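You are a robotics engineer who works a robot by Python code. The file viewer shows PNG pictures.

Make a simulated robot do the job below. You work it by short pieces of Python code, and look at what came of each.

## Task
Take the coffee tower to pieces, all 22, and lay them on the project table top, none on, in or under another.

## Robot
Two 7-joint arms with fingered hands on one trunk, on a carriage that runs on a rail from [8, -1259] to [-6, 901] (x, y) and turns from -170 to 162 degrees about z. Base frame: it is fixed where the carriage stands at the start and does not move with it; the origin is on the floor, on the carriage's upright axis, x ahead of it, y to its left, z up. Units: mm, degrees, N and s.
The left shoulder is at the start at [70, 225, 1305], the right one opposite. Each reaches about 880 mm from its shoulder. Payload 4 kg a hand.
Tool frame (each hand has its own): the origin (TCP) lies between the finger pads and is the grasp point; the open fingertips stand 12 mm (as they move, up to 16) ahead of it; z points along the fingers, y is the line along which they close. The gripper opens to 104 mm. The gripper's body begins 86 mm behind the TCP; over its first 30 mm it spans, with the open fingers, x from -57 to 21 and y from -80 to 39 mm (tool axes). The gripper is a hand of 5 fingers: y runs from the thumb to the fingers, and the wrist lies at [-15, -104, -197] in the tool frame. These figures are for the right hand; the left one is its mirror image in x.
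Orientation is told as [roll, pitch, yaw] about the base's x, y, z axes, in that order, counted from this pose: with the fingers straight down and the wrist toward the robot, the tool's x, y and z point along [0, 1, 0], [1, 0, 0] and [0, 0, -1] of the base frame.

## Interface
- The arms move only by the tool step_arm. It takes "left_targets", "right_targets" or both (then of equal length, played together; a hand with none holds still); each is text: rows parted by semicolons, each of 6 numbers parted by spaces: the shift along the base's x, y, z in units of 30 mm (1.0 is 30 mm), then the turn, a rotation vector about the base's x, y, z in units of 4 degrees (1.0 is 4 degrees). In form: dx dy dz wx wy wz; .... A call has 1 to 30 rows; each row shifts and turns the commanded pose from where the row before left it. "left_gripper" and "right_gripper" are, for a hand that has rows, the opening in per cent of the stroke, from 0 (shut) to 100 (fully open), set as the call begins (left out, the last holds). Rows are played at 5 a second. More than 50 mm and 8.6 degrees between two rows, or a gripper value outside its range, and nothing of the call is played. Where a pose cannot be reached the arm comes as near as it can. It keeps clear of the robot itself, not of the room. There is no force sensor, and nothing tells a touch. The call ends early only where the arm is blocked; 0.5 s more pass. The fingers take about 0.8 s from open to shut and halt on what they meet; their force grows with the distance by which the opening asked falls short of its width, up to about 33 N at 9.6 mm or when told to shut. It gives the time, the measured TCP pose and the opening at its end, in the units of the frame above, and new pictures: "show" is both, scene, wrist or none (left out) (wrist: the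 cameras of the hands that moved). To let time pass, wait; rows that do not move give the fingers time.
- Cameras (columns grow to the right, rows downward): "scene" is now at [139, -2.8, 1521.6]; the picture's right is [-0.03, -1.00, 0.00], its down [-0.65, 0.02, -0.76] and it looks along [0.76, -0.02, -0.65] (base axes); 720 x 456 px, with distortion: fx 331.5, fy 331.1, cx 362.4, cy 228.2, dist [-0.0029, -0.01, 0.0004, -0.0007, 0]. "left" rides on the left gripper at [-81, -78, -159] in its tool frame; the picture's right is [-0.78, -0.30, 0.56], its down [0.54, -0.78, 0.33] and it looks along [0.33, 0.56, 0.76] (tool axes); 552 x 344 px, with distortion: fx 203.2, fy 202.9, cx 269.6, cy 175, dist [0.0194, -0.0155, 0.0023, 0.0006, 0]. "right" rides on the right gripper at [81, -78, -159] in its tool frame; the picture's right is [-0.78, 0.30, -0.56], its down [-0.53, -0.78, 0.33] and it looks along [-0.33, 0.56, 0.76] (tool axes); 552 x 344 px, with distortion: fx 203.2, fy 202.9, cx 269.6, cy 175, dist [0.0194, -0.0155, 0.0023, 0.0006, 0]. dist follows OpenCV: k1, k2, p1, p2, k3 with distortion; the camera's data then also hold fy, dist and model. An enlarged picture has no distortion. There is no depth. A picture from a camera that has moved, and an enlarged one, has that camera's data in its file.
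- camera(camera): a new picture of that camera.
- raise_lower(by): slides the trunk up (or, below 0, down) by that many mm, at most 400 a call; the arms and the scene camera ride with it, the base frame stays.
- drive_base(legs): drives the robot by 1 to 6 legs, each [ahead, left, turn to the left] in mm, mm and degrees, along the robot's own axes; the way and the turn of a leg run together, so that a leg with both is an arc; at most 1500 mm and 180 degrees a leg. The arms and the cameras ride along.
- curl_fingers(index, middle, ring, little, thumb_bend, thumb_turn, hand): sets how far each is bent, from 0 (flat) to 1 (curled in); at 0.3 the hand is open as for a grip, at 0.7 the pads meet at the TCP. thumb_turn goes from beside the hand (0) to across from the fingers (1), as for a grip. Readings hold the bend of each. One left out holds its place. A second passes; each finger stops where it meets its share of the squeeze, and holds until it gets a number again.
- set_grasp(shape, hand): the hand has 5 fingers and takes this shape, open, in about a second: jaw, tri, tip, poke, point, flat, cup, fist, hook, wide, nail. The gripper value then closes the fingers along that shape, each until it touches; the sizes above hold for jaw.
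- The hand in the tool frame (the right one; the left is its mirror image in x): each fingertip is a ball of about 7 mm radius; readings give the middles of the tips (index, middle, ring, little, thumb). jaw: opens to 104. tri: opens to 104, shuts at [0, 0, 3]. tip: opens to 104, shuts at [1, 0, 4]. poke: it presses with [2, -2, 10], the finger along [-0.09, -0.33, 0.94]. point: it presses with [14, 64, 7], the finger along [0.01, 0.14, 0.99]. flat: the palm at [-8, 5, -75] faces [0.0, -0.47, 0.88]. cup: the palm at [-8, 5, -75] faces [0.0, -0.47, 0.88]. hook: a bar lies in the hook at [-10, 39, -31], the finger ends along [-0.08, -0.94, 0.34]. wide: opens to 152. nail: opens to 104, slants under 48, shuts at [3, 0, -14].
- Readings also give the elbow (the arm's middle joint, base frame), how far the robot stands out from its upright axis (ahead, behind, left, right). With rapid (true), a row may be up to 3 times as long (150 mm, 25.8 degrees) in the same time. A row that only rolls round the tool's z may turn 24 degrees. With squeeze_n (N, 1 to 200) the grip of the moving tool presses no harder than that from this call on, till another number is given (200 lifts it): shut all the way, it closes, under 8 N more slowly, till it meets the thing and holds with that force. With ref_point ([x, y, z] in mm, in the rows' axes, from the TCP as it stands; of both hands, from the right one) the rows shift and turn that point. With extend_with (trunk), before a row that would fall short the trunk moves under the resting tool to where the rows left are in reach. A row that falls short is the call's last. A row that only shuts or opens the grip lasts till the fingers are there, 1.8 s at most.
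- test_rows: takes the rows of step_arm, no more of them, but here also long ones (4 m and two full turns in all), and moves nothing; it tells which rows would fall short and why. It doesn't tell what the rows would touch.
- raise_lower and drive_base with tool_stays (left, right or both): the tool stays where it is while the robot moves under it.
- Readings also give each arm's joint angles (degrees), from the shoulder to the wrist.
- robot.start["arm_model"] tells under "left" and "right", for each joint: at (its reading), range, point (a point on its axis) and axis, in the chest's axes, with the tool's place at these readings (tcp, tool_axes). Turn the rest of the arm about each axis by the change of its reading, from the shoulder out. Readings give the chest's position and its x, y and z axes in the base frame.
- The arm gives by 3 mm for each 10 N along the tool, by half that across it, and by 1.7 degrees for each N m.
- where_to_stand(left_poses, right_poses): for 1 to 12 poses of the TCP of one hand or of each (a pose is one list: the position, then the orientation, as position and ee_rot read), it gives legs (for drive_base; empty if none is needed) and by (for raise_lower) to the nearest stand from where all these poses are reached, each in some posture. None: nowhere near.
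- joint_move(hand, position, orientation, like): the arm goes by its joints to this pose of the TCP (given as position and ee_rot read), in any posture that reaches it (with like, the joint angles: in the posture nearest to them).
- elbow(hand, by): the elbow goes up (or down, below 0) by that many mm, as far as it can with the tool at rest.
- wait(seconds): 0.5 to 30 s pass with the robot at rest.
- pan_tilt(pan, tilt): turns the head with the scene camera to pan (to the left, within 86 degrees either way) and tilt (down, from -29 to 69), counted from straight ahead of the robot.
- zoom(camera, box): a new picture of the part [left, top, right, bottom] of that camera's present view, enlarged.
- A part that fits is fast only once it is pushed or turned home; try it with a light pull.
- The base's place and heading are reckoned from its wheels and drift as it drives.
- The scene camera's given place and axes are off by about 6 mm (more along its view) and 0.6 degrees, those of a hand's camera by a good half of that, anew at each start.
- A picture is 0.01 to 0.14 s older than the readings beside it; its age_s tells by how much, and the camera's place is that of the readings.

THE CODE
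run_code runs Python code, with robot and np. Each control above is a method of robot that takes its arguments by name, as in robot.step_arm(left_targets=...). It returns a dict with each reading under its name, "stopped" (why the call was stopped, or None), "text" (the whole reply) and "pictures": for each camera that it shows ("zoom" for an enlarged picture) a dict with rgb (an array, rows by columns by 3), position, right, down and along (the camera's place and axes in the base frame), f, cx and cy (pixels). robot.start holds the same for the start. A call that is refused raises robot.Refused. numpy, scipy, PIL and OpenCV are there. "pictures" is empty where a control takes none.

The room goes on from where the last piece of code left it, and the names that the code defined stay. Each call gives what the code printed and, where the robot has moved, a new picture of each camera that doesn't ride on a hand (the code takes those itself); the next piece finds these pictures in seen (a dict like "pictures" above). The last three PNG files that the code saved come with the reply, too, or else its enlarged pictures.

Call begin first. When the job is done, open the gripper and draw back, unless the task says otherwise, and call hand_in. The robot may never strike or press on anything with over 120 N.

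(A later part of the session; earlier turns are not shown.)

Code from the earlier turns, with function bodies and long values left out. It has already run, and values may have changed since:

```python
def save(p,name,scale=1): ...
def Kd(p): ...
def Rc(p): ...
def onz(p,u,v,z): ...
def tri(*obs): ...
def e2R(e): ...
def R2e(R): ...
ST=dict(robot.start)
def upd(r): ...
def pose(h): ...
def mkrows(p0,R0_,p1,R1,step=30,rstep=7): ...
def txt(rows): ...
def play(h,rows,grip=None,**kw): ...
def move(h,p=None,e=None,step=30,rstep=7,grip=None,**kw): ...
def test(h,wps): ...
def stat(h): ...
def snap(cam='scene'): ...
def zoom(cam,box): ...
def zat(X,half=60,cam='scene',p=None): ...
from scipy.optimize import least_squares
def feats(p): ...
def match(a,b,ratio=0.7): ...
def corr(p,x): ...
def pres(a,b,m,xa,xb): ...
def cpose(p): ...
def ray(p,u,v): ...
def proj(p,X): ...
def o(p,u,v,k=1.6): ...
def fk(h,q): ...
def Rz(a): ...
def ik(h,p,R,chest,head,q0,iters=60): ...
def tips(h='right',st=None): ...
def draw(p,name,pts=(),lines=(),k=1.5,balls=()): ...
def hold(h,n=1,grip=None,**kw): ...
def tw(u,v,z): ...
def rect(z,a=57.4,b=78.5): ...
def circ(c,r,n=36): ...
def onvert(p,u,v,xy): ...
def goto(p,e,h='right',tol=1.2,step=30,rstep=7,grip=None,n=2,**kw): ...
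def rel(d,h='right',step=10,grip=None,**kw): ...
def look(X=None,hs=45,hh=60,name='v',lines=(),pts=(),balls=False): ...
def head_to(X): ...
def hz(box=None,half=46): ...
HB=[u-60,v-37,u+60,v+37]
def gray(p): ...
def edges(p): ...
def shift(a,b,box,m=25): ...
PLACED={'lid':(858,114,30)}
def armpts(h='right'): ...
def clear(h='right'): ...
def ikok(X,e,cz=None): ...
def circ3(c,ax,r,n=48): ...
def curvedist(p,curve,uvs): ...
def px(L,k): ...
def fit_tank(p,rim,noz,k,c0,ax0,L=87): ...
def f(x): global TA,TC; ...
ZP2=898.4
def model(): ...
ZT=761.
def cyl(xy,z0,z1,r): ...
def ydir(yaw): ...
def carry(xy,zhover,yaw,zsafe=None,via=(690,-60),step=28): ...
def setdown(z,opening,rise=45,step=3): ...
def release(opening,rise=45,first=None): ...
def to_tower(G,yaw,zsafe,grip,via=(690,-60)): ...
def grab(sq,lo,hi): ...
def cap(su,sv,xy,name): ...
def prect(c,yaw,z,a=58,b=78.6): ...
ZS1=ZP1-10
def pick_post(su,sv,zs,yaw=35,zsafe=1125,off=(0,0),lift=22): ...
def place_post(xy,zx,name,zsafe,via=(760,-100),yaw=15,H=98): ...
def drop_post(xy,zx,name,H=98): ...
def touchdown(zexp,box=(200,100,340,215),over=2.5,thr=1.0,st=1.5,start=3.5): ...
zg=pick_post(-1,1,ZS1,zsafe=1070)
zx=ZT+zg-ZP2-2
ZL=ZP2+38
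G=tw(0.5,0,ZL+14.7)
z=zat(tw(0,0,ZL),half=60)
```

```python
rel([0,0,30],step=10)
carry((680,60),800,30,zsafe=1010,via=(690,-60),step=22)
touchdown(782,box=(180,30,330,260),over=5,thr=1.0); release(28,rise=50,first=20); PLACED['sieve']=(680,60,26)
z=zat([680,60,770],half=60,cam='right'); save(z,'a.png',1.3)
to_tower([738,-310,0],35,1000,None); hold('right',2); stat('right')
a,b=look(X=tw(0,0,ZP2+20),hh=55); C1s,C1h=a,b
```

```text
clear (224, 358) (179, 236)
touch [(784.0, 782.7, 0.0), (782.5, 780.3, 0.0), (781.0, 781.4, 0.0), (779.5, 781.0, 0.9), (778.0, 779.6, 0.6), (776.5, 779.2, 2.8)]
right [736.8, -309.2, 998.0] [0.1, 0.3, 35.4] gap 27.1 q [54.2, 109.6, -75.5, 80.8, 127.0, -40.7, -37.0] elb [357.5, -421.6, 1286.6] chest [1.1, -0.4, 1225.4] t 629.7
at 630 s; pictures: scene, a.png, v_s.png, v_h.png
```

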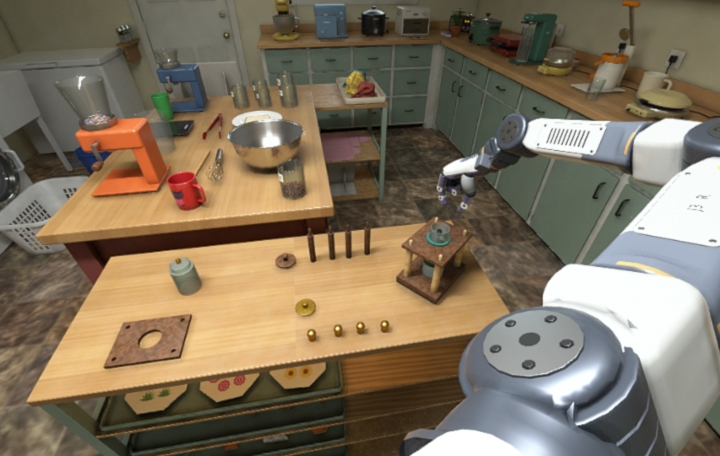

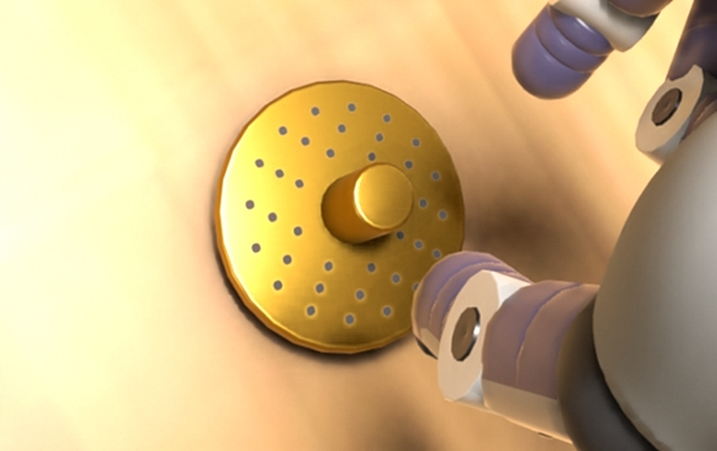

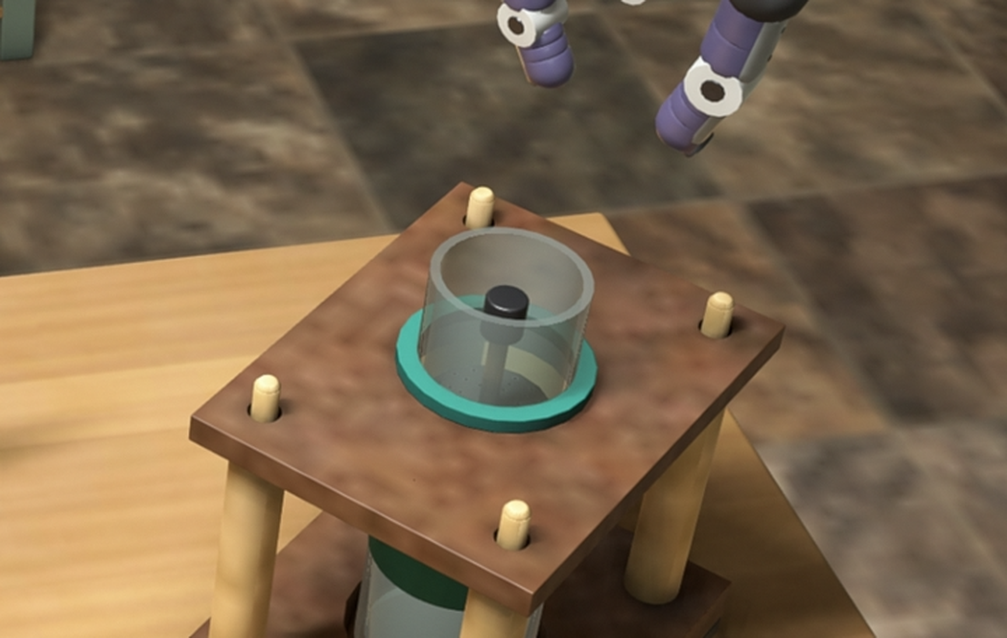

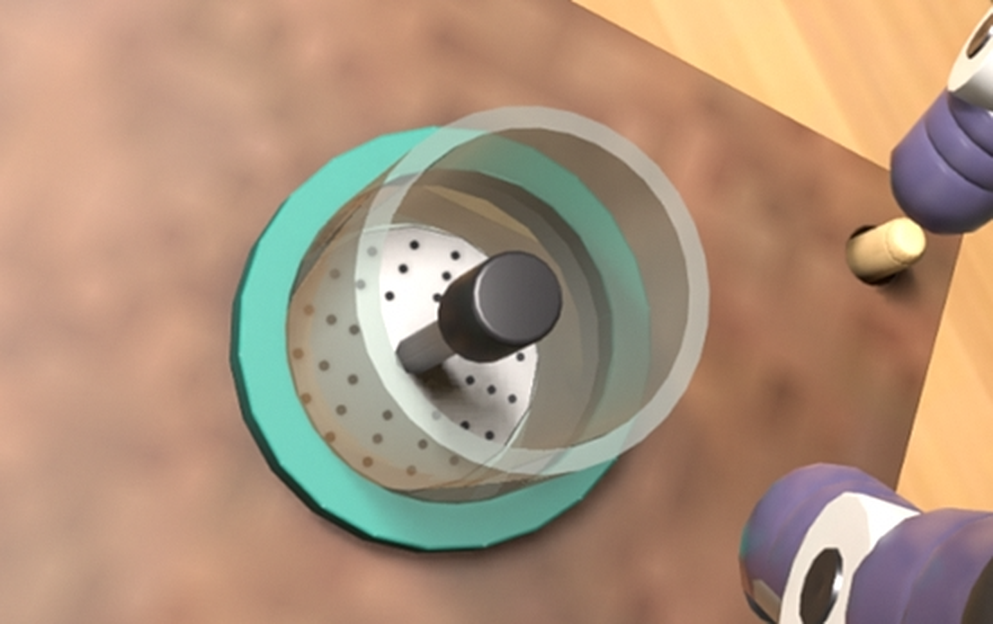

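```python
def fitcirc(obs,x0):
    def f(x): return np.concatenate([curvedist(p,np.array(circ(x[:3],x[3],120)),px(L,k)) for p,k,L in obs])
    s=least_squares(f,x0); return s.x,np.abs(s.fun).max().round(1)
print('knob top',tri(o(C1s,506,298,1.4),o(C1h,518,298,1.8)))
print('rim outer',fitcirc([(C1h,1.8,[(357,280),(400,160),(530,106),(650,155),(709,290),(670,415),(540,473),(420,430)]),(C1s,1.4,[(430,268),(500,227),(593,283),(520,326)])],[734,-287,934,24]))
print('rim inner',fitcirc([(C1h,1.8,[(378,280),(530,128),(687,290),(540,451)]),(C1s,1.4,[(440,270),(503,233),(584,283),(520,319)])],[734,-287,934,21]))
print('knob',fitcirc([(C1h,1.8,[(474,298),(518,251),(562,298),(520,346)]),(C1s,1.4,[(485,298),(507,285),(529,300),(506,313)])],[734,-287,925,6]))
print('stem foot',onvert(*o(C1h,416,354,1.8),tw(0,0,0)))
print('knob bottom',onvert(*o(C1h,480,317,1.8),tw(0,0,0)))
```

```text
knob top (array([ 734.1, -287.1,  926.5]), array([0.1, 0.1]))
rim outer (array([ 733.9, -287. ,  935.6,   24.3]), np.float64(2.1))
rim inner (array([ 733.4, -287. ,  936. ,   21.1]), np.float64(1.2))
knob (array([ 734.3, -287.2,  926.3,    6.4]), np.float64(1.3))
stem foot [ 733.7 -287.   886.2]
knob bottom [ 733.7 -286.8  913.6]
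at 630 s; pictures: none, as the robot has not moved
```

```python
upd(robot.set_grasp(shape='tri',hand='right'))
E=[-40,0,35];R=e2R(E);C=np.array([733.9,-287,922.5]);G=C-5*R[:,2]
print(test('right',[(G+[0,0,80],E),(G,E),(G+[0,0,100],E),([680,100,1000],[-40,0,35]),([660,220,900],[10,0,25]),([660,220,795],[50,0,20]),([660,220,900],[0,0,20]),([660,220,795],[-45,0,20])]))
move('right',G+[0,0,80],E,step=15,grip=80); stat('right'); print(clear())
goto(G+[0,0,30],E,step=12); goto(G,E,step=6,tol=1.0); stat('right')
a,b=look(X=C,hh=70,lines=[circ([733.9,-287,935.7],24.3)])
```

```text
every row is in reach
right fingertips at the last pose, as now bent (base frame): [[713.0, 242.0, 787.0], [715.0, 229.0, 798.0], [646.0, 236.0, 851.0], [647.0, 233.0, 863.0], [606.0, 197.0, 793.0]]
right [732.9, -286.4, 1006.1] [-40.1, -0.4, 34.7] gap 82.8 q [42.2, 113.4, -70.1, 111.5, 32.4, -38.5, 37.5] elb [351.9, -416.7, 1318.9] chest [0.0, 0.5, 1229.8] t 632.4
(223, 406)
right [732.6, -283.9, 926.7] [-40.2, 0.3, 34.8] gap 82.9 q [43.2, 105.2, -80.3, 107.1, 17.2, -38.4, 50.3] elb [383.8, -408.1, 1283.3] chest [0.1, 0.3, 1229.8] t 637.0
at 637 s; pictures: scene, v_s.png, v_h.png
```

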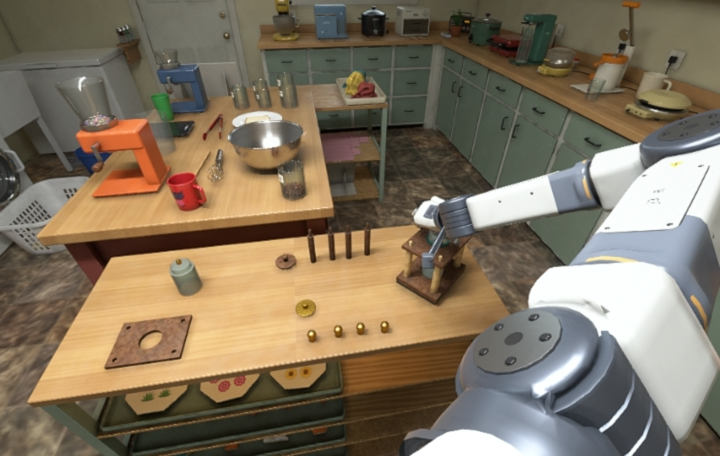

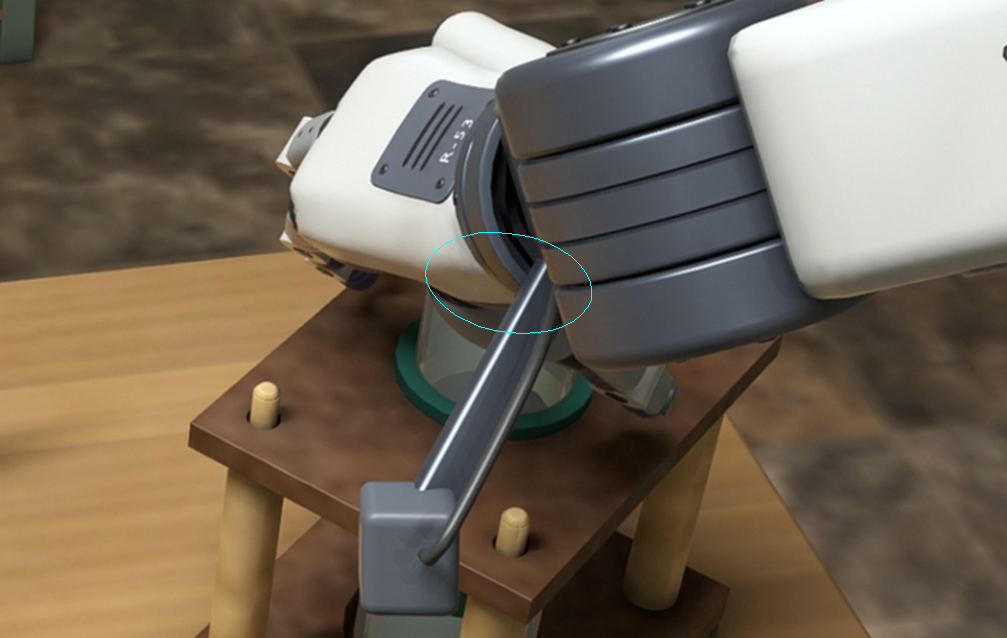

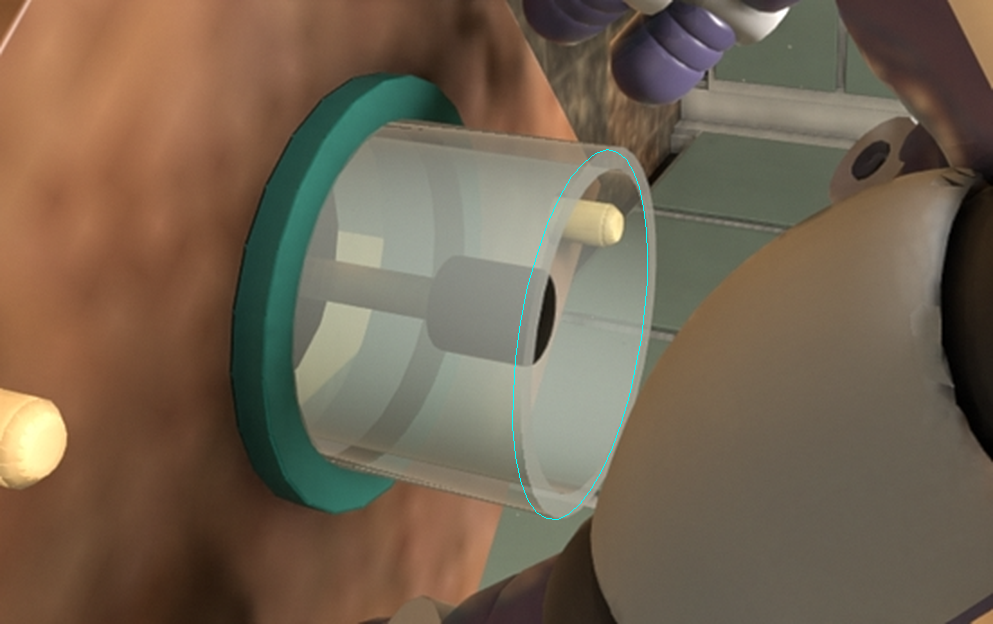

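```python
hold('right',1,grip=58); grab(16,34,48)
Pg,Rg=pose('right')
rel([0,0,10],step=2.5)
z=zat(pose('right')[0]-[0,0,15],half=80,cam='right'); save(z,'a.png',1.6)
rel([0,0,30],step=4); stat('right')
z=zat(pose('right')[0]-[0,0,25],half=90,cam='right'); save(z,'b.png',1.8)
```

```text
grab [731.2, -283.8, 925.4] 38.9 [[8.7, 25.7, 3.6], [-9.0, 26.2, 3.4], [0.8, -28.5, 3.2]]
right [730.3, -284.7, 964.6] [-40.1, 0.4, 34.8] gap 38.9 q [42.3, 109.5, -74.8, 109.8, 25.2, -38.6, 43.4] elb [366.4, -412.1, 1302.2] chest [0.2, 0.2, 1229.8] t 644.0
at 644 s; pictures: scene, a.png, b.png
```

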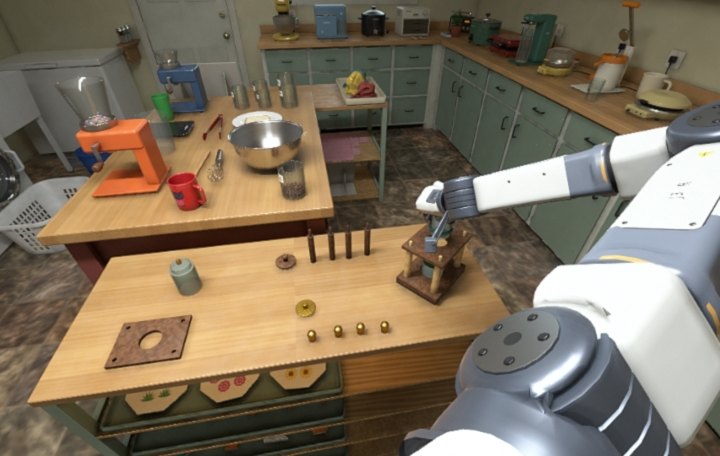

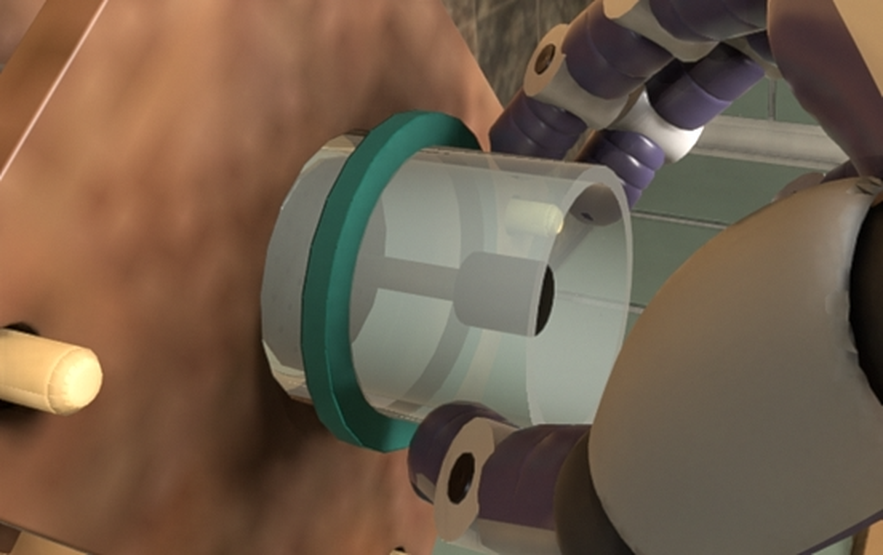

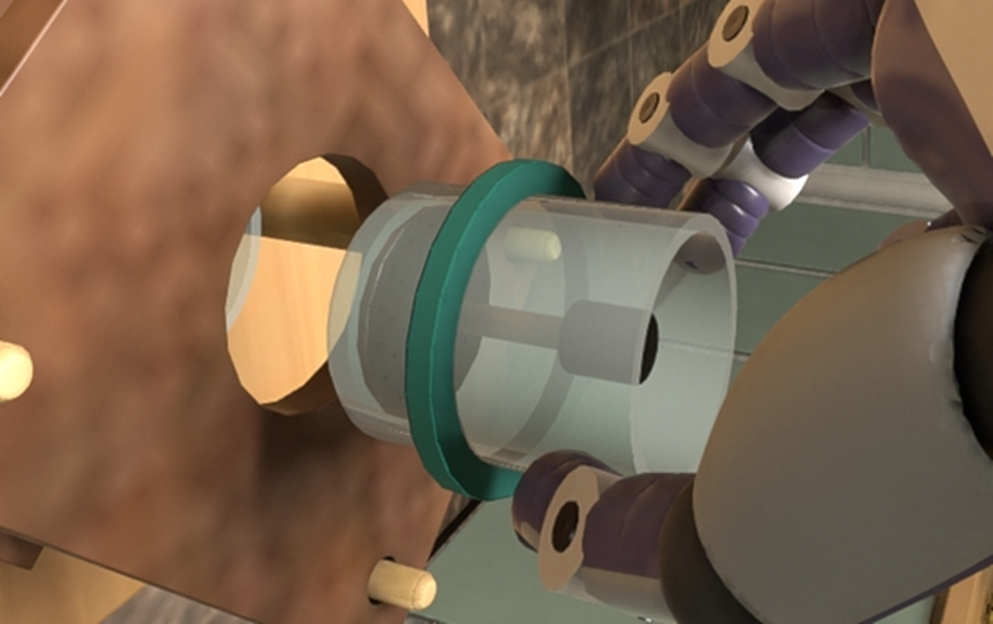

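```python
cr_t=Rg.T@(np.array([733.7,-287,935.7])-Pg); ax_t=Rg.T@np.array([0,0,1.])
rel([0,0,45],step=15)
upd(robot.pan_tilt(pan=-30,tilt=42))
move('right',[680,60,1010],[-40,0,35],step=20); print(clear())
move('right',[660,225,900],[0,0,25],step=15,rstep=5); print(clear())
move('right',[660,225,840],[42,0,20],step=15,rstep=4); hold('right'); stat('right'); print(clear())
P,R=pose('right'); c=P+R@cr_t; ax=R@ax_t; print(c,ax.round(3).tolist())
def cupl(c,ax): return [circ3(c,ax,24.3),circ3(c-31.3*ax,ax,30.4),circ3(c-37.3*ax,ax,30.4),circ3(c-56*ax,ax,24.3)]
a,b=look(X=c-28*ax,hh=70,lines=cupl(c,ax))
```

```text
(215, 360)
(217, 287)
right [659.6, 225.1, 840.3] [41.6, -0.4, 20.0] gap 38.5 q [24.8, 43.1, -33.0, 85.1, 49.8, -34.0, 54.2] elb [441.5, -213.7, 1005.6] chest [0.4, 1.0, 1228.7] t 656.7
(198, 216)
[663.4 215.  837.8] [0.331, -0.932, 0.146]
at 657 s; pictures: scene, v_s.png, v_h.png
```

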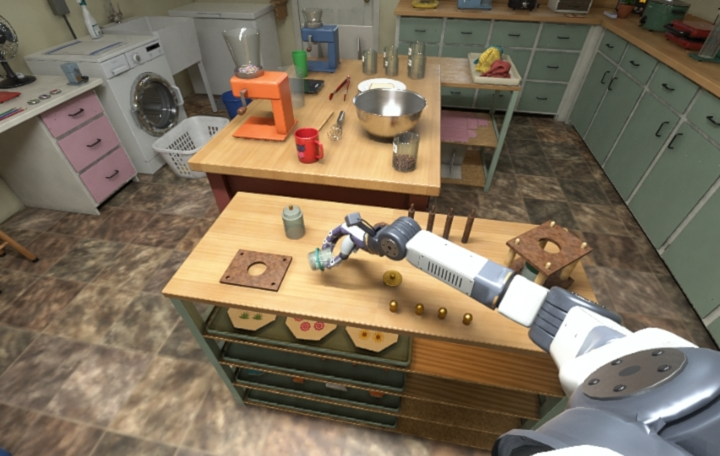

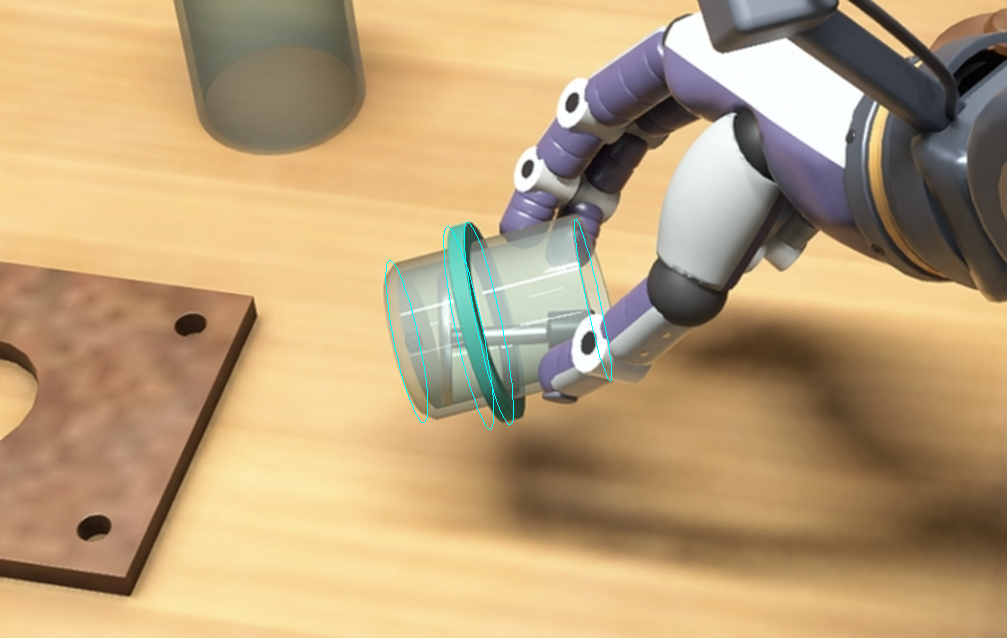

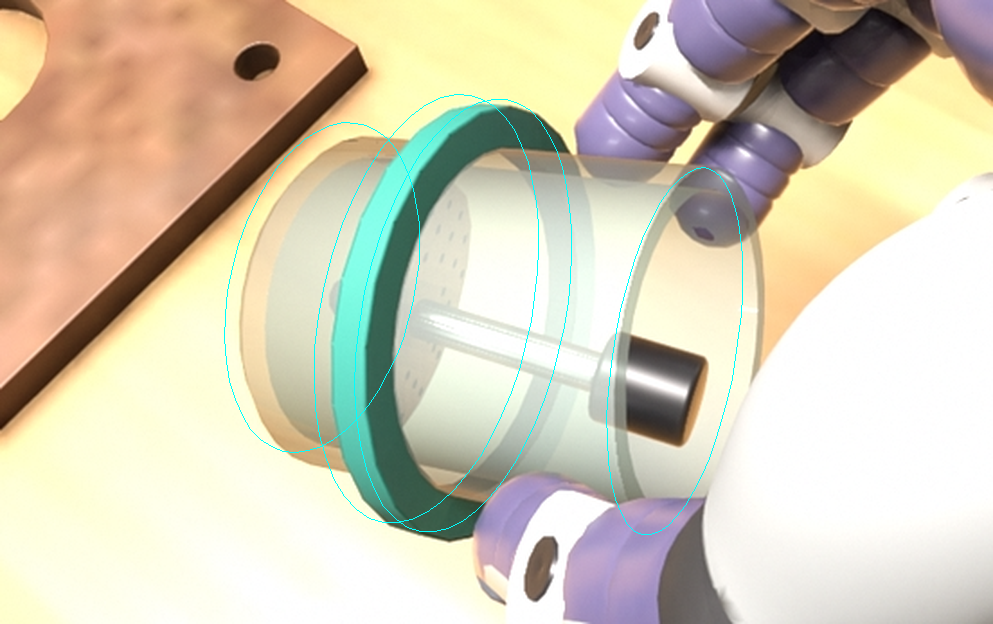

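```python
goto([660,225,808],[54,0,20],step=8,rstep=3); stat('right'); print(clear())
z=zat(pose('right')[0],half=60); save(z,'a.png',1.3)
touchdown(792,box=(150,40,300,300),over=4,thr=1.0)
hold('right',3,grip=50); hold('right',2,grip=62); upd(robot.wait(seconds=1.5)); stat('right')
a,b=look(hh=70)
```

```text
right [661.2, 222.5, 806.4] [54.3, 0.4, 20.1] gap 38.4 q [23.9, 42.8, -37.6, 74.6, 85.0, -18.2, 27.2] elb [433.9, -214.8, 1000.2] chest [0.4, 1.0, 1228.5] t 659.3
(191, 151)
touch [(794.0, 794.9, 0.0), (792.5, 793.8, 0.0), (791.0, 791.9, 0.3), (789.5, 791.1, 2.5)]
right [660.4, 223.3, 789.4] [54.2, 0.3, 20.2] gap 64.8 q [23.0, 40.6, -36.2, 71.4, 89.8, -18.2, 19.7] elb [430.0, -209.6, 992.8] chest [0.2, 1.0, 1228.5] t 666.9
at 667 s; pictures: scene, a.png, v_s.png, v_h.png
```

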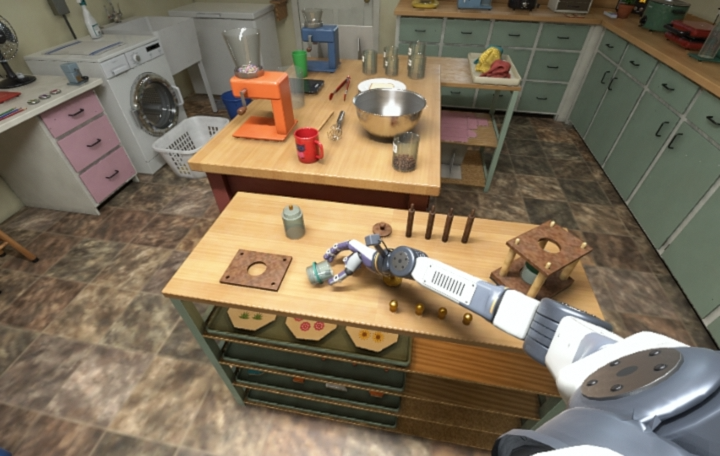

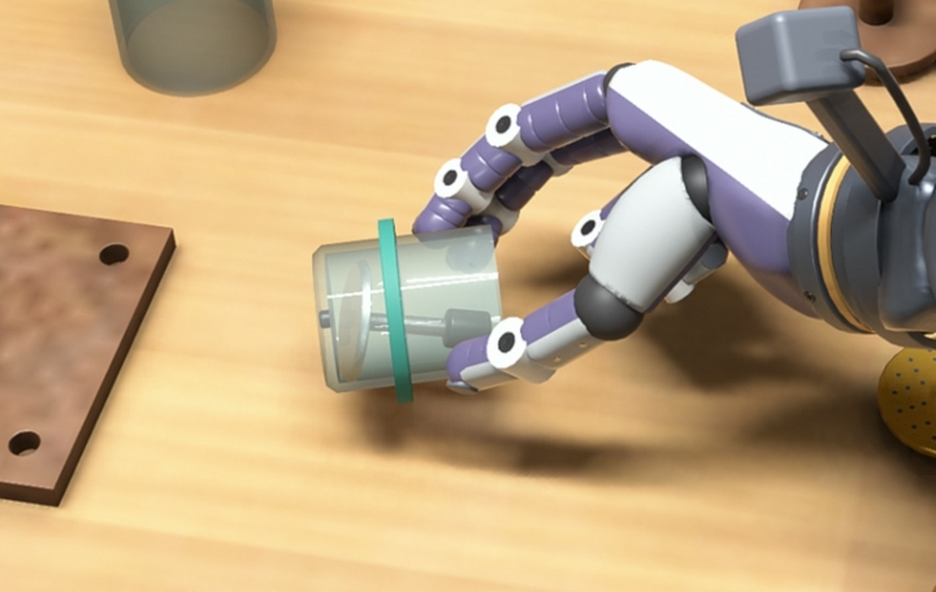

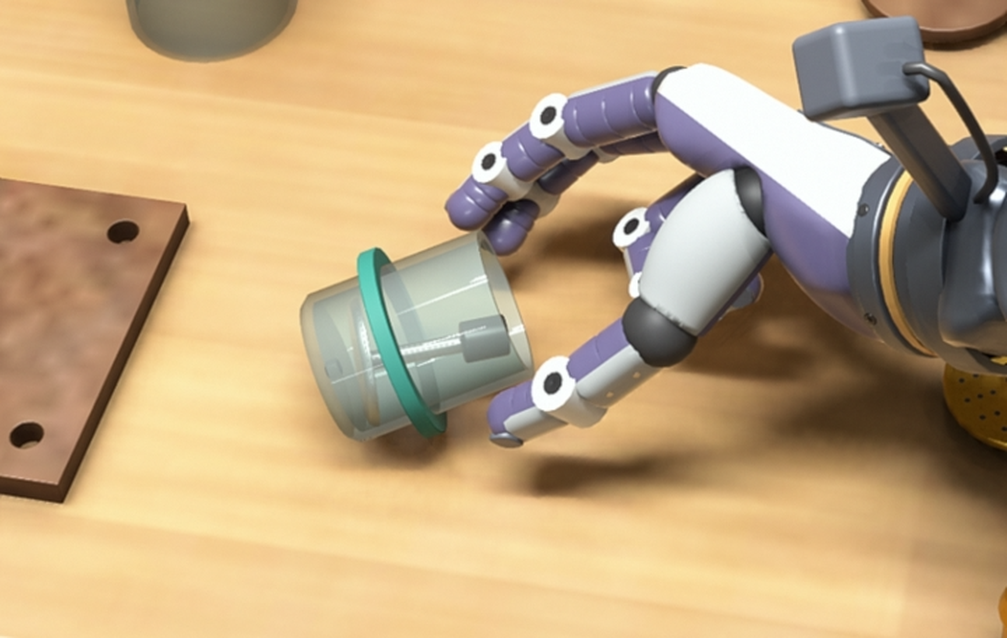

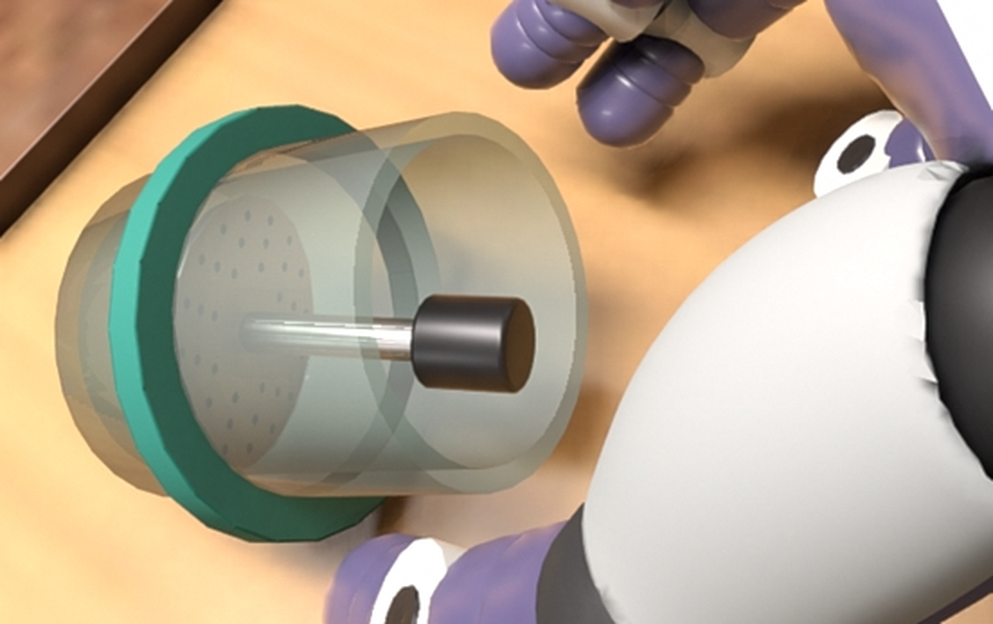

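```python
hold('right',2,grip=85); upd(robot.wait(seconds=2))
K1=zat([655,240,790],half=70,cam='right'); save(K1,'a.png',1.8)
rel([0,0,70],step=10); move('right',[680,170,900],[0,0,20],rstep=6); hold('right',2); stat('right'); print(clear())
K2=zat([655,240,790],half=50,cam='right'); save(K2,'b.png',1.8)
K3=zat([655,240,790],half=60); save(K3,'c.png',1.5)
```

```text
right [681.4, 168.9, 900.3] [0.0, -0.2, 20.0] gap 89.0 q [45.0, 46.1, -47.8, 94.4, 30.0, -76.6, 57.2] elb [493.6, -182.7, 1063.5] chest [0.2, 1.1, 1228.5] t 674.4
(199, 303)
at 674 s; pictures: scene, a.png, b.png, c.png
```

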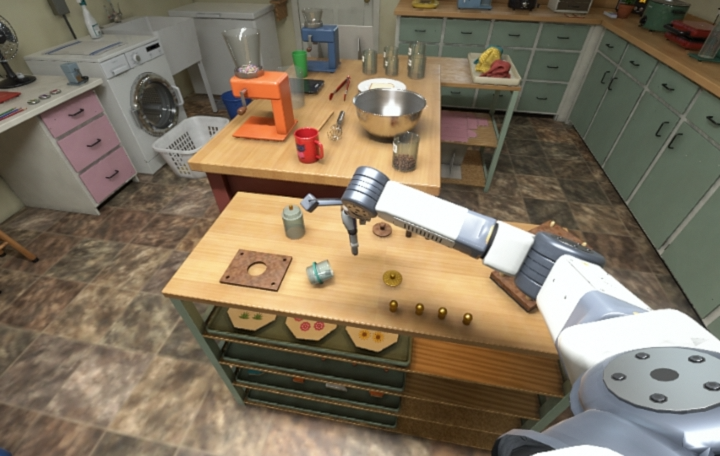

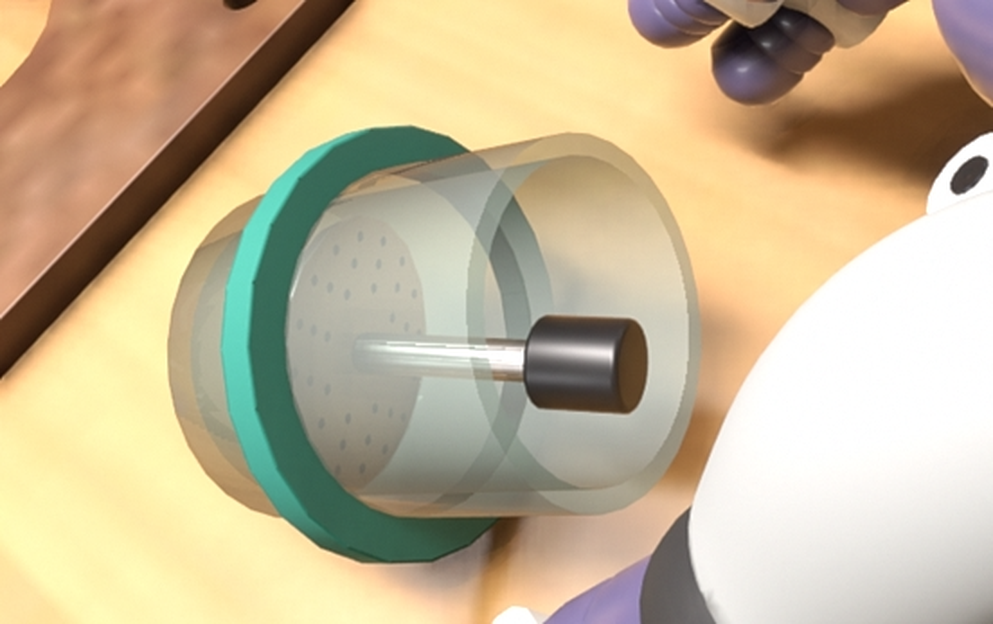

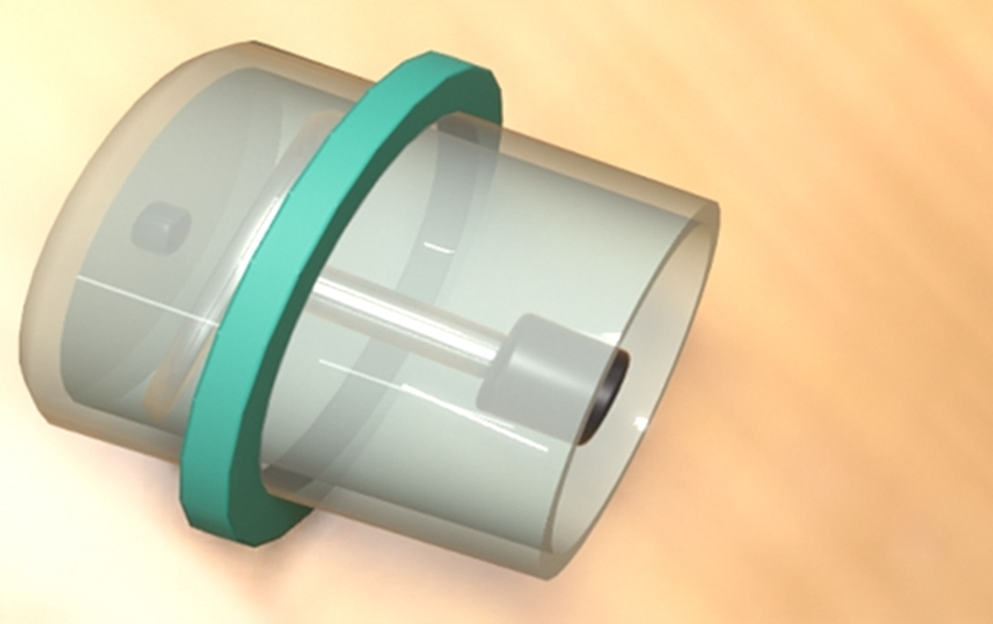

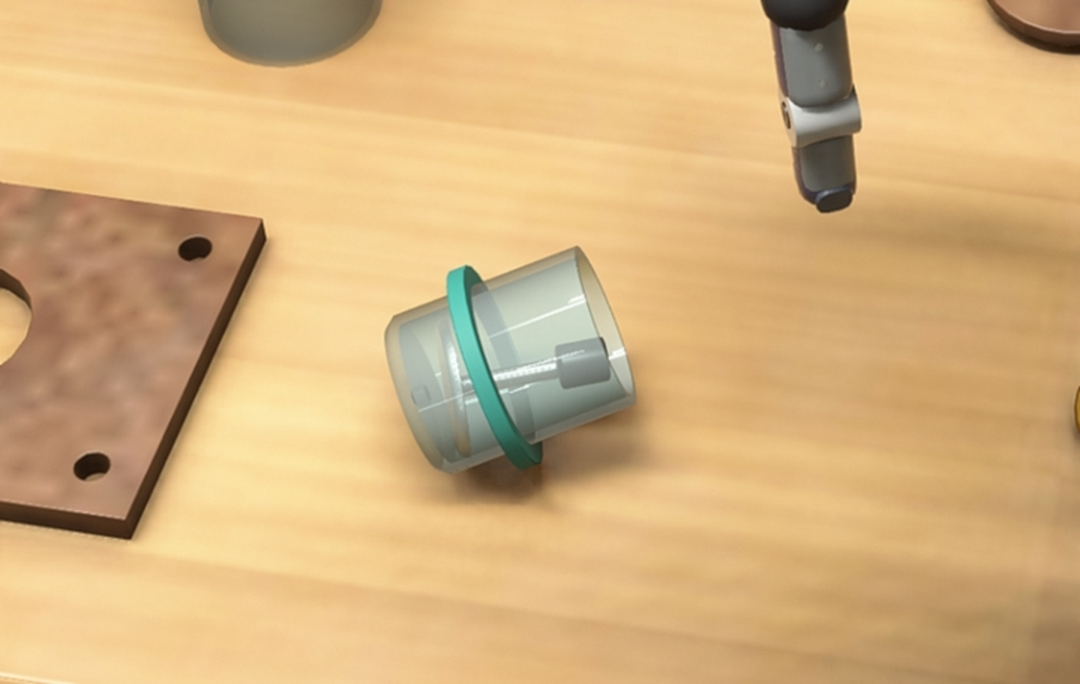

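```python
rimo=[(K1,1.8,[(468,290),(490,195),(565,133),(640,170),(700,330),(680,450),(600,513),(520,465)]),
      (K2,1.8,[(719,205),(715,250),(690,335),(640,450),(575,560),(549,579),(550,520),(575,440),(620,340)]),
      (K3,1.5,[(577,247),(573,270),(600,350),(634,401),(634,370),(600,275)])]
flo=[(K1,1.8,[(252,300),(275,215),(335,148),(410,126),(290,495),(370,555)]),(K2,1.8,[(474,65),(400,125),(330,225),(255,385),(227,510),(255,546)])]
def azel(a,e): return np.array([np.cos(np.radians(a))*np.cos(np.radians(e)),np.sin(np.radians(a))*np.cos(np.radians(e)),np.sin(np.radians(e))])
def f(x):
    ax=azel(x[3],x[4])
    return np.concatenate([curvedist(p,circ3(x[:3],ax,24.3,120),px(L,k)) for p,k,L in rimo]+[curvedist(p,circ3(x[:3]-31.3*ax,ax,30.4,120),px(L,k)) for p,k,L in flo])
s=least_squares(f,[665,215,800,-62,18],loss='soft_l1'); print(s.x,np.abs(s.fun).max())
cr=s.x[:3];axr=azel(*s.x[3:]); yaw=s.x[3]+90
E=[-54,0,yaw];R=e2R(E);C=cr-14*axr;G=C-5*R[:,2]; print(G)
print(test('right',[(G+[0,0,70],E),(G,E),(G+[0,0,10],[53,0,yaw])]))
move('right',G+[0,0,75],E,step=15,rstep=6,grip=80); goto(G+[0,0,30],E,step=12); goto(G,E,step=6,tol=1.0); stat('right')
z=zat(C,half=70,cam='right'); draw(z,'a.png',lines=cupl(cr,axr),k=1.8)
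```

```text
[659.4 222.  796.5 -65.2  15.6] 3.101413588491556
[652.  237.9 795.7]
every row is in reach
right fingertips at the last pose, as now bent (base frame): [[694.0, 268.0, 810.0], [698.0, 259.0, 797.0], [670.0, 183.0, 819.0], [674.0, 171.0, 814.0], [603.0, 219.0, 804.0]]
right [651.7, 237.1, 795.4] [-54.3, 0.1, 24.7] gap 83.5 q [55.5, 7.5, -79.8, 45.9, 1.8, -92.1, 46.9] elb [431.8, 37.4, 1040.7] chest [0.6, 0.0, 1229.4] t 680.4
at 680 s; pictures: scene, a.png
```

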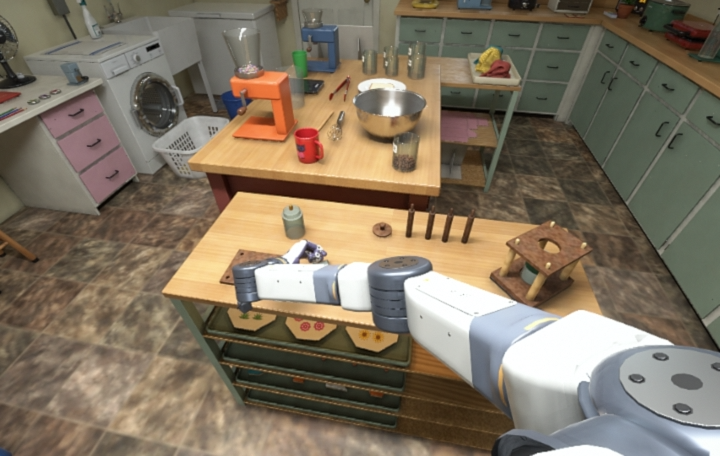

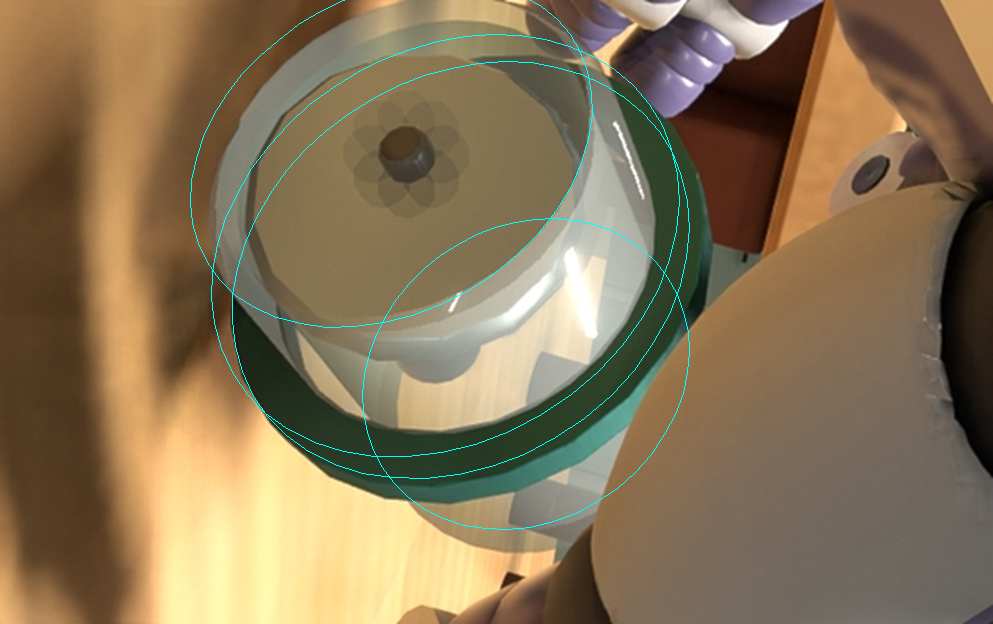

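```python
P,R=pose('right'); rel(R@np.array([-2,-0.7,0])); hold('right',1,grip=58); grab(16,34,48)
Pg,Rg=pose('right')
rel([0,0,8],step=3); stat('right')
K4=zat(pose('right')[0],half=80,cam='right'); save(K4,'a.png',1.8)
cr_t=Rg.T@(cr-Pg)+[-1,0,0]; ax_t=Rg.T@axr
def lowpt():
    P,R=pose('right'); c=P+R@cr_t; ax=R@ax_t; d=np.array([0,0,-1.]);d=d-(d@ax)*ax;d/=np.linalg.norm(d)
    return c+24.3*d,c,ax,np.degrees(np.arccos(ax[2]))
print(lowpt())
```

```text
grab [651.3, 236.3, 797.8] 40.2 [[9.4, 26.8, 4.2], [-9.4, 27.0, 4.4], [0.0, -29.2, 3.0]]
right [652.0, 235.9, 804.6] [-54.3, 0.1, 24.7] gap 40.2 q [55.9, 9.0, -79.5, 49.1, 1.9, -94.0, 46.2] elb [433.4, 34.8, 1044.7] chest [0.6, -0.1, 1229.4] t 685.7
(array([663.1, 215.2, 780.7]), array([660.3, 221.1, 804.1]), array([ 0.4, -0.9,  0.3]), np.float64(74.38365339002888))
at 686 s; pictures: scene, a.png
```

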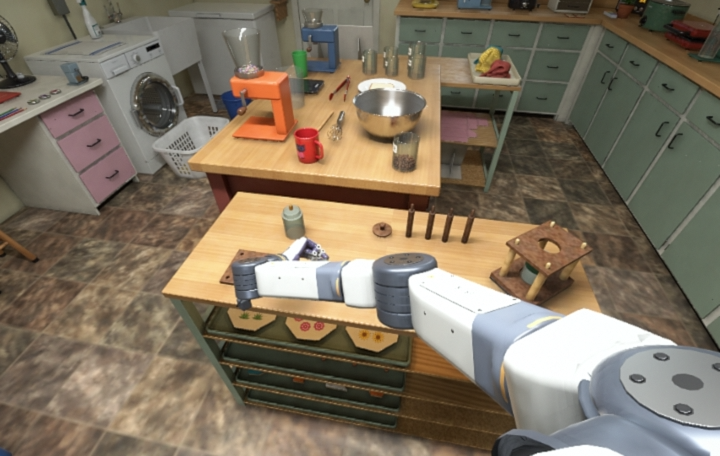

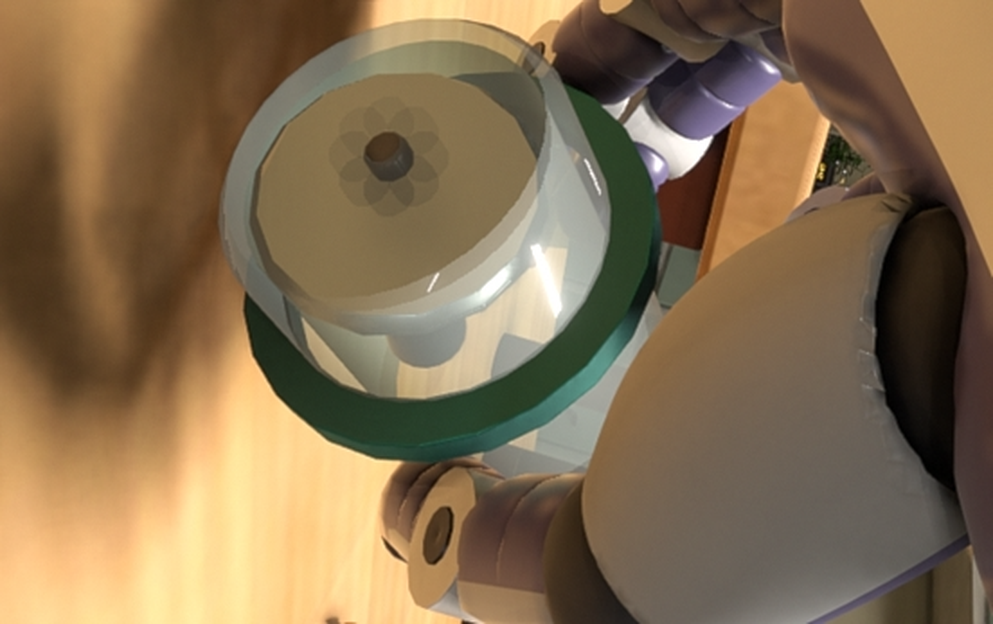

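```python
def cup_pose(tau,L):
    e=[-54.3+tau-74.4,0,yaw];R=e2R(e);ax=R@ax_t;d=np.array([0,0,-1.]);d=d-(d@ax)*ax;d/=np.linalg.norm(d)
    return np.array(L,float)-24.3*d-R@cr_t,e
def pour(taus,Ls,rstep=3,step=5):
    p0,R0_=pose('right');rows=[]
    for t,L in zip(taus,Ls):
        p,e=cup_pose(t,L);R1=e2R(e);rows+=mkrows(p0,R0_,p,R1,step,rstep);p0,R0_=p,R1
    play('right',rows); hold('right'); print(lowpt(),clear())
L0=np.array([665,205,ZT+9])
pour([85,95,105],[L0+[0,5,8],L0+[0,0,3],L0]); 
pour([112,118,124,130],[L0]*4,rstep=2)
a,b=look(hh=70,name='u')
```

```text
(array([663.4, 205. , 771.3]), array([666.1, 199.2, 794.8]), array([ 0.4, -0.9, -0.3]), np.float64(105.28317102814393)) (253, 230)
(array([666.1, 203.6, 767.8]), array([672.7, 189.5, 786.5]), array([ 0.3, -0.7, -0.6]), np.float64(129.88351747390956)) (204, 237)
at 692 s; pictures: scene, u_s.png, u_h.png
```

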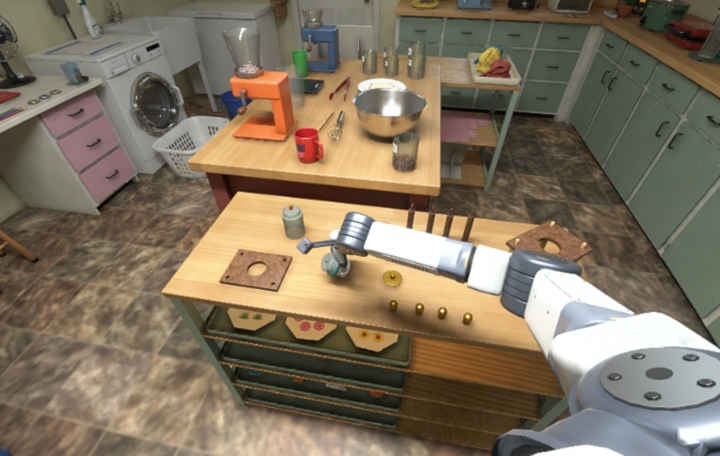

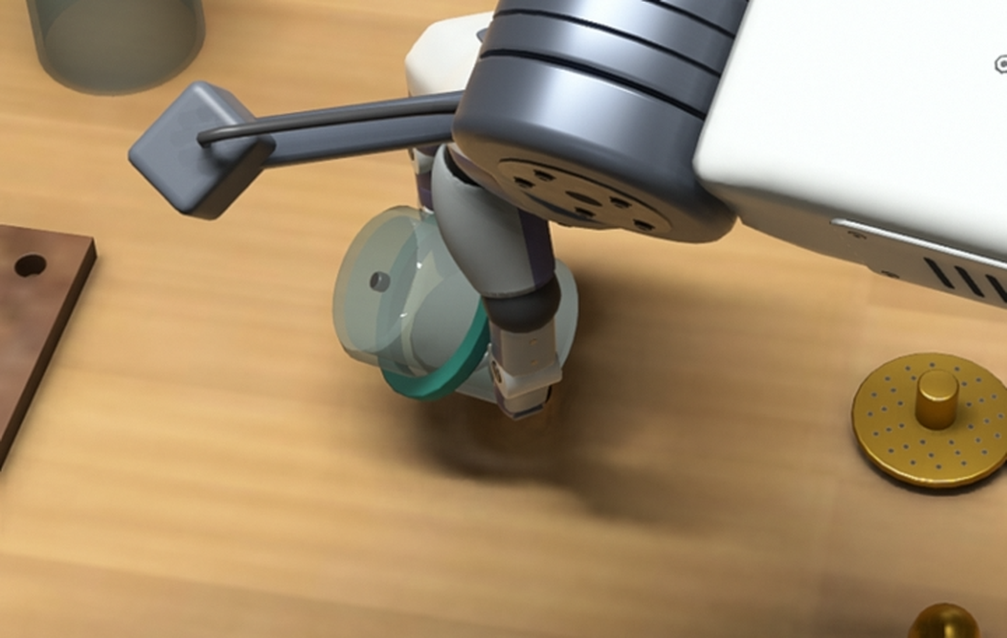

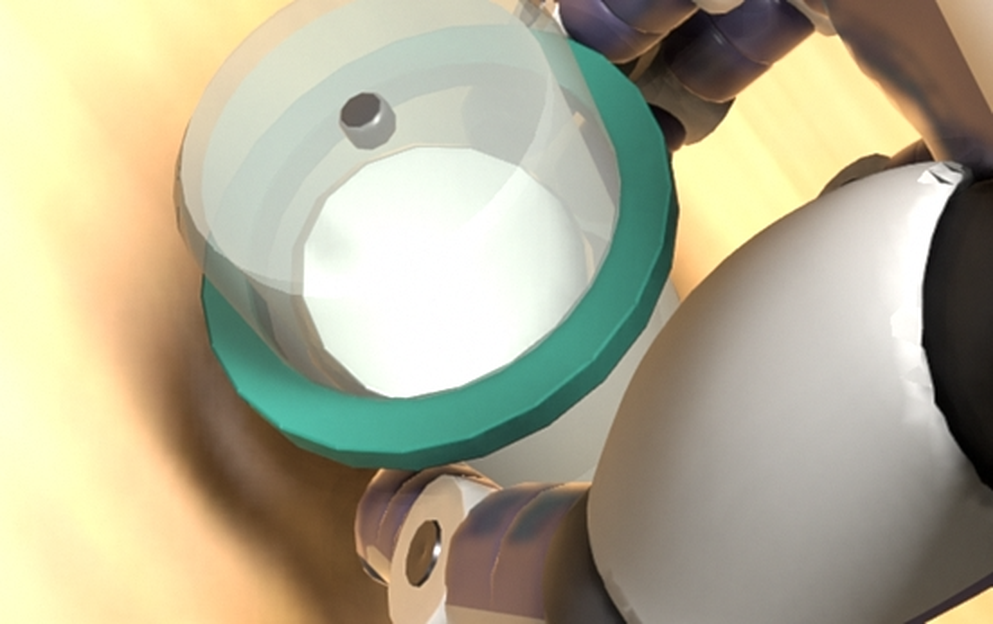

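```python
bk=-azel(yaw-90,0)
pour([129,128],[L0+7*bk+[0,0,1],L0+14*bk+[0,0,2]],step=2)
z=zat(L0+[0,0,15],half=60); save(z,'a.png',1.4)
pour([127,126],[L0+21*bk+[0,0,2],L0+28*bk+[0,0,1]],step=2)
z=zat(L0+[0,0,15],half=60); save(z,'b.png',1.4)
z=zat(pose('right')[0],half=80,cam='right'); save(z,'c.png',1.6)
```

```text
(array([659.1, 218.6, 774.4]), array([665.4, 205.1, 793.6]), array([ 0.3, -0.7, -0.6]), np.float64(127.78048451777865)) (211, 243)
(array([653.8, 229.9, 770.1]), array([659.7, 217. , 789.9]), array([ 0.3, -0.7, -0.6]), np.float64(125.78324040517204)) (221, 241)
at 697 s; pictures: scene, a.png, b.png, c.png
```

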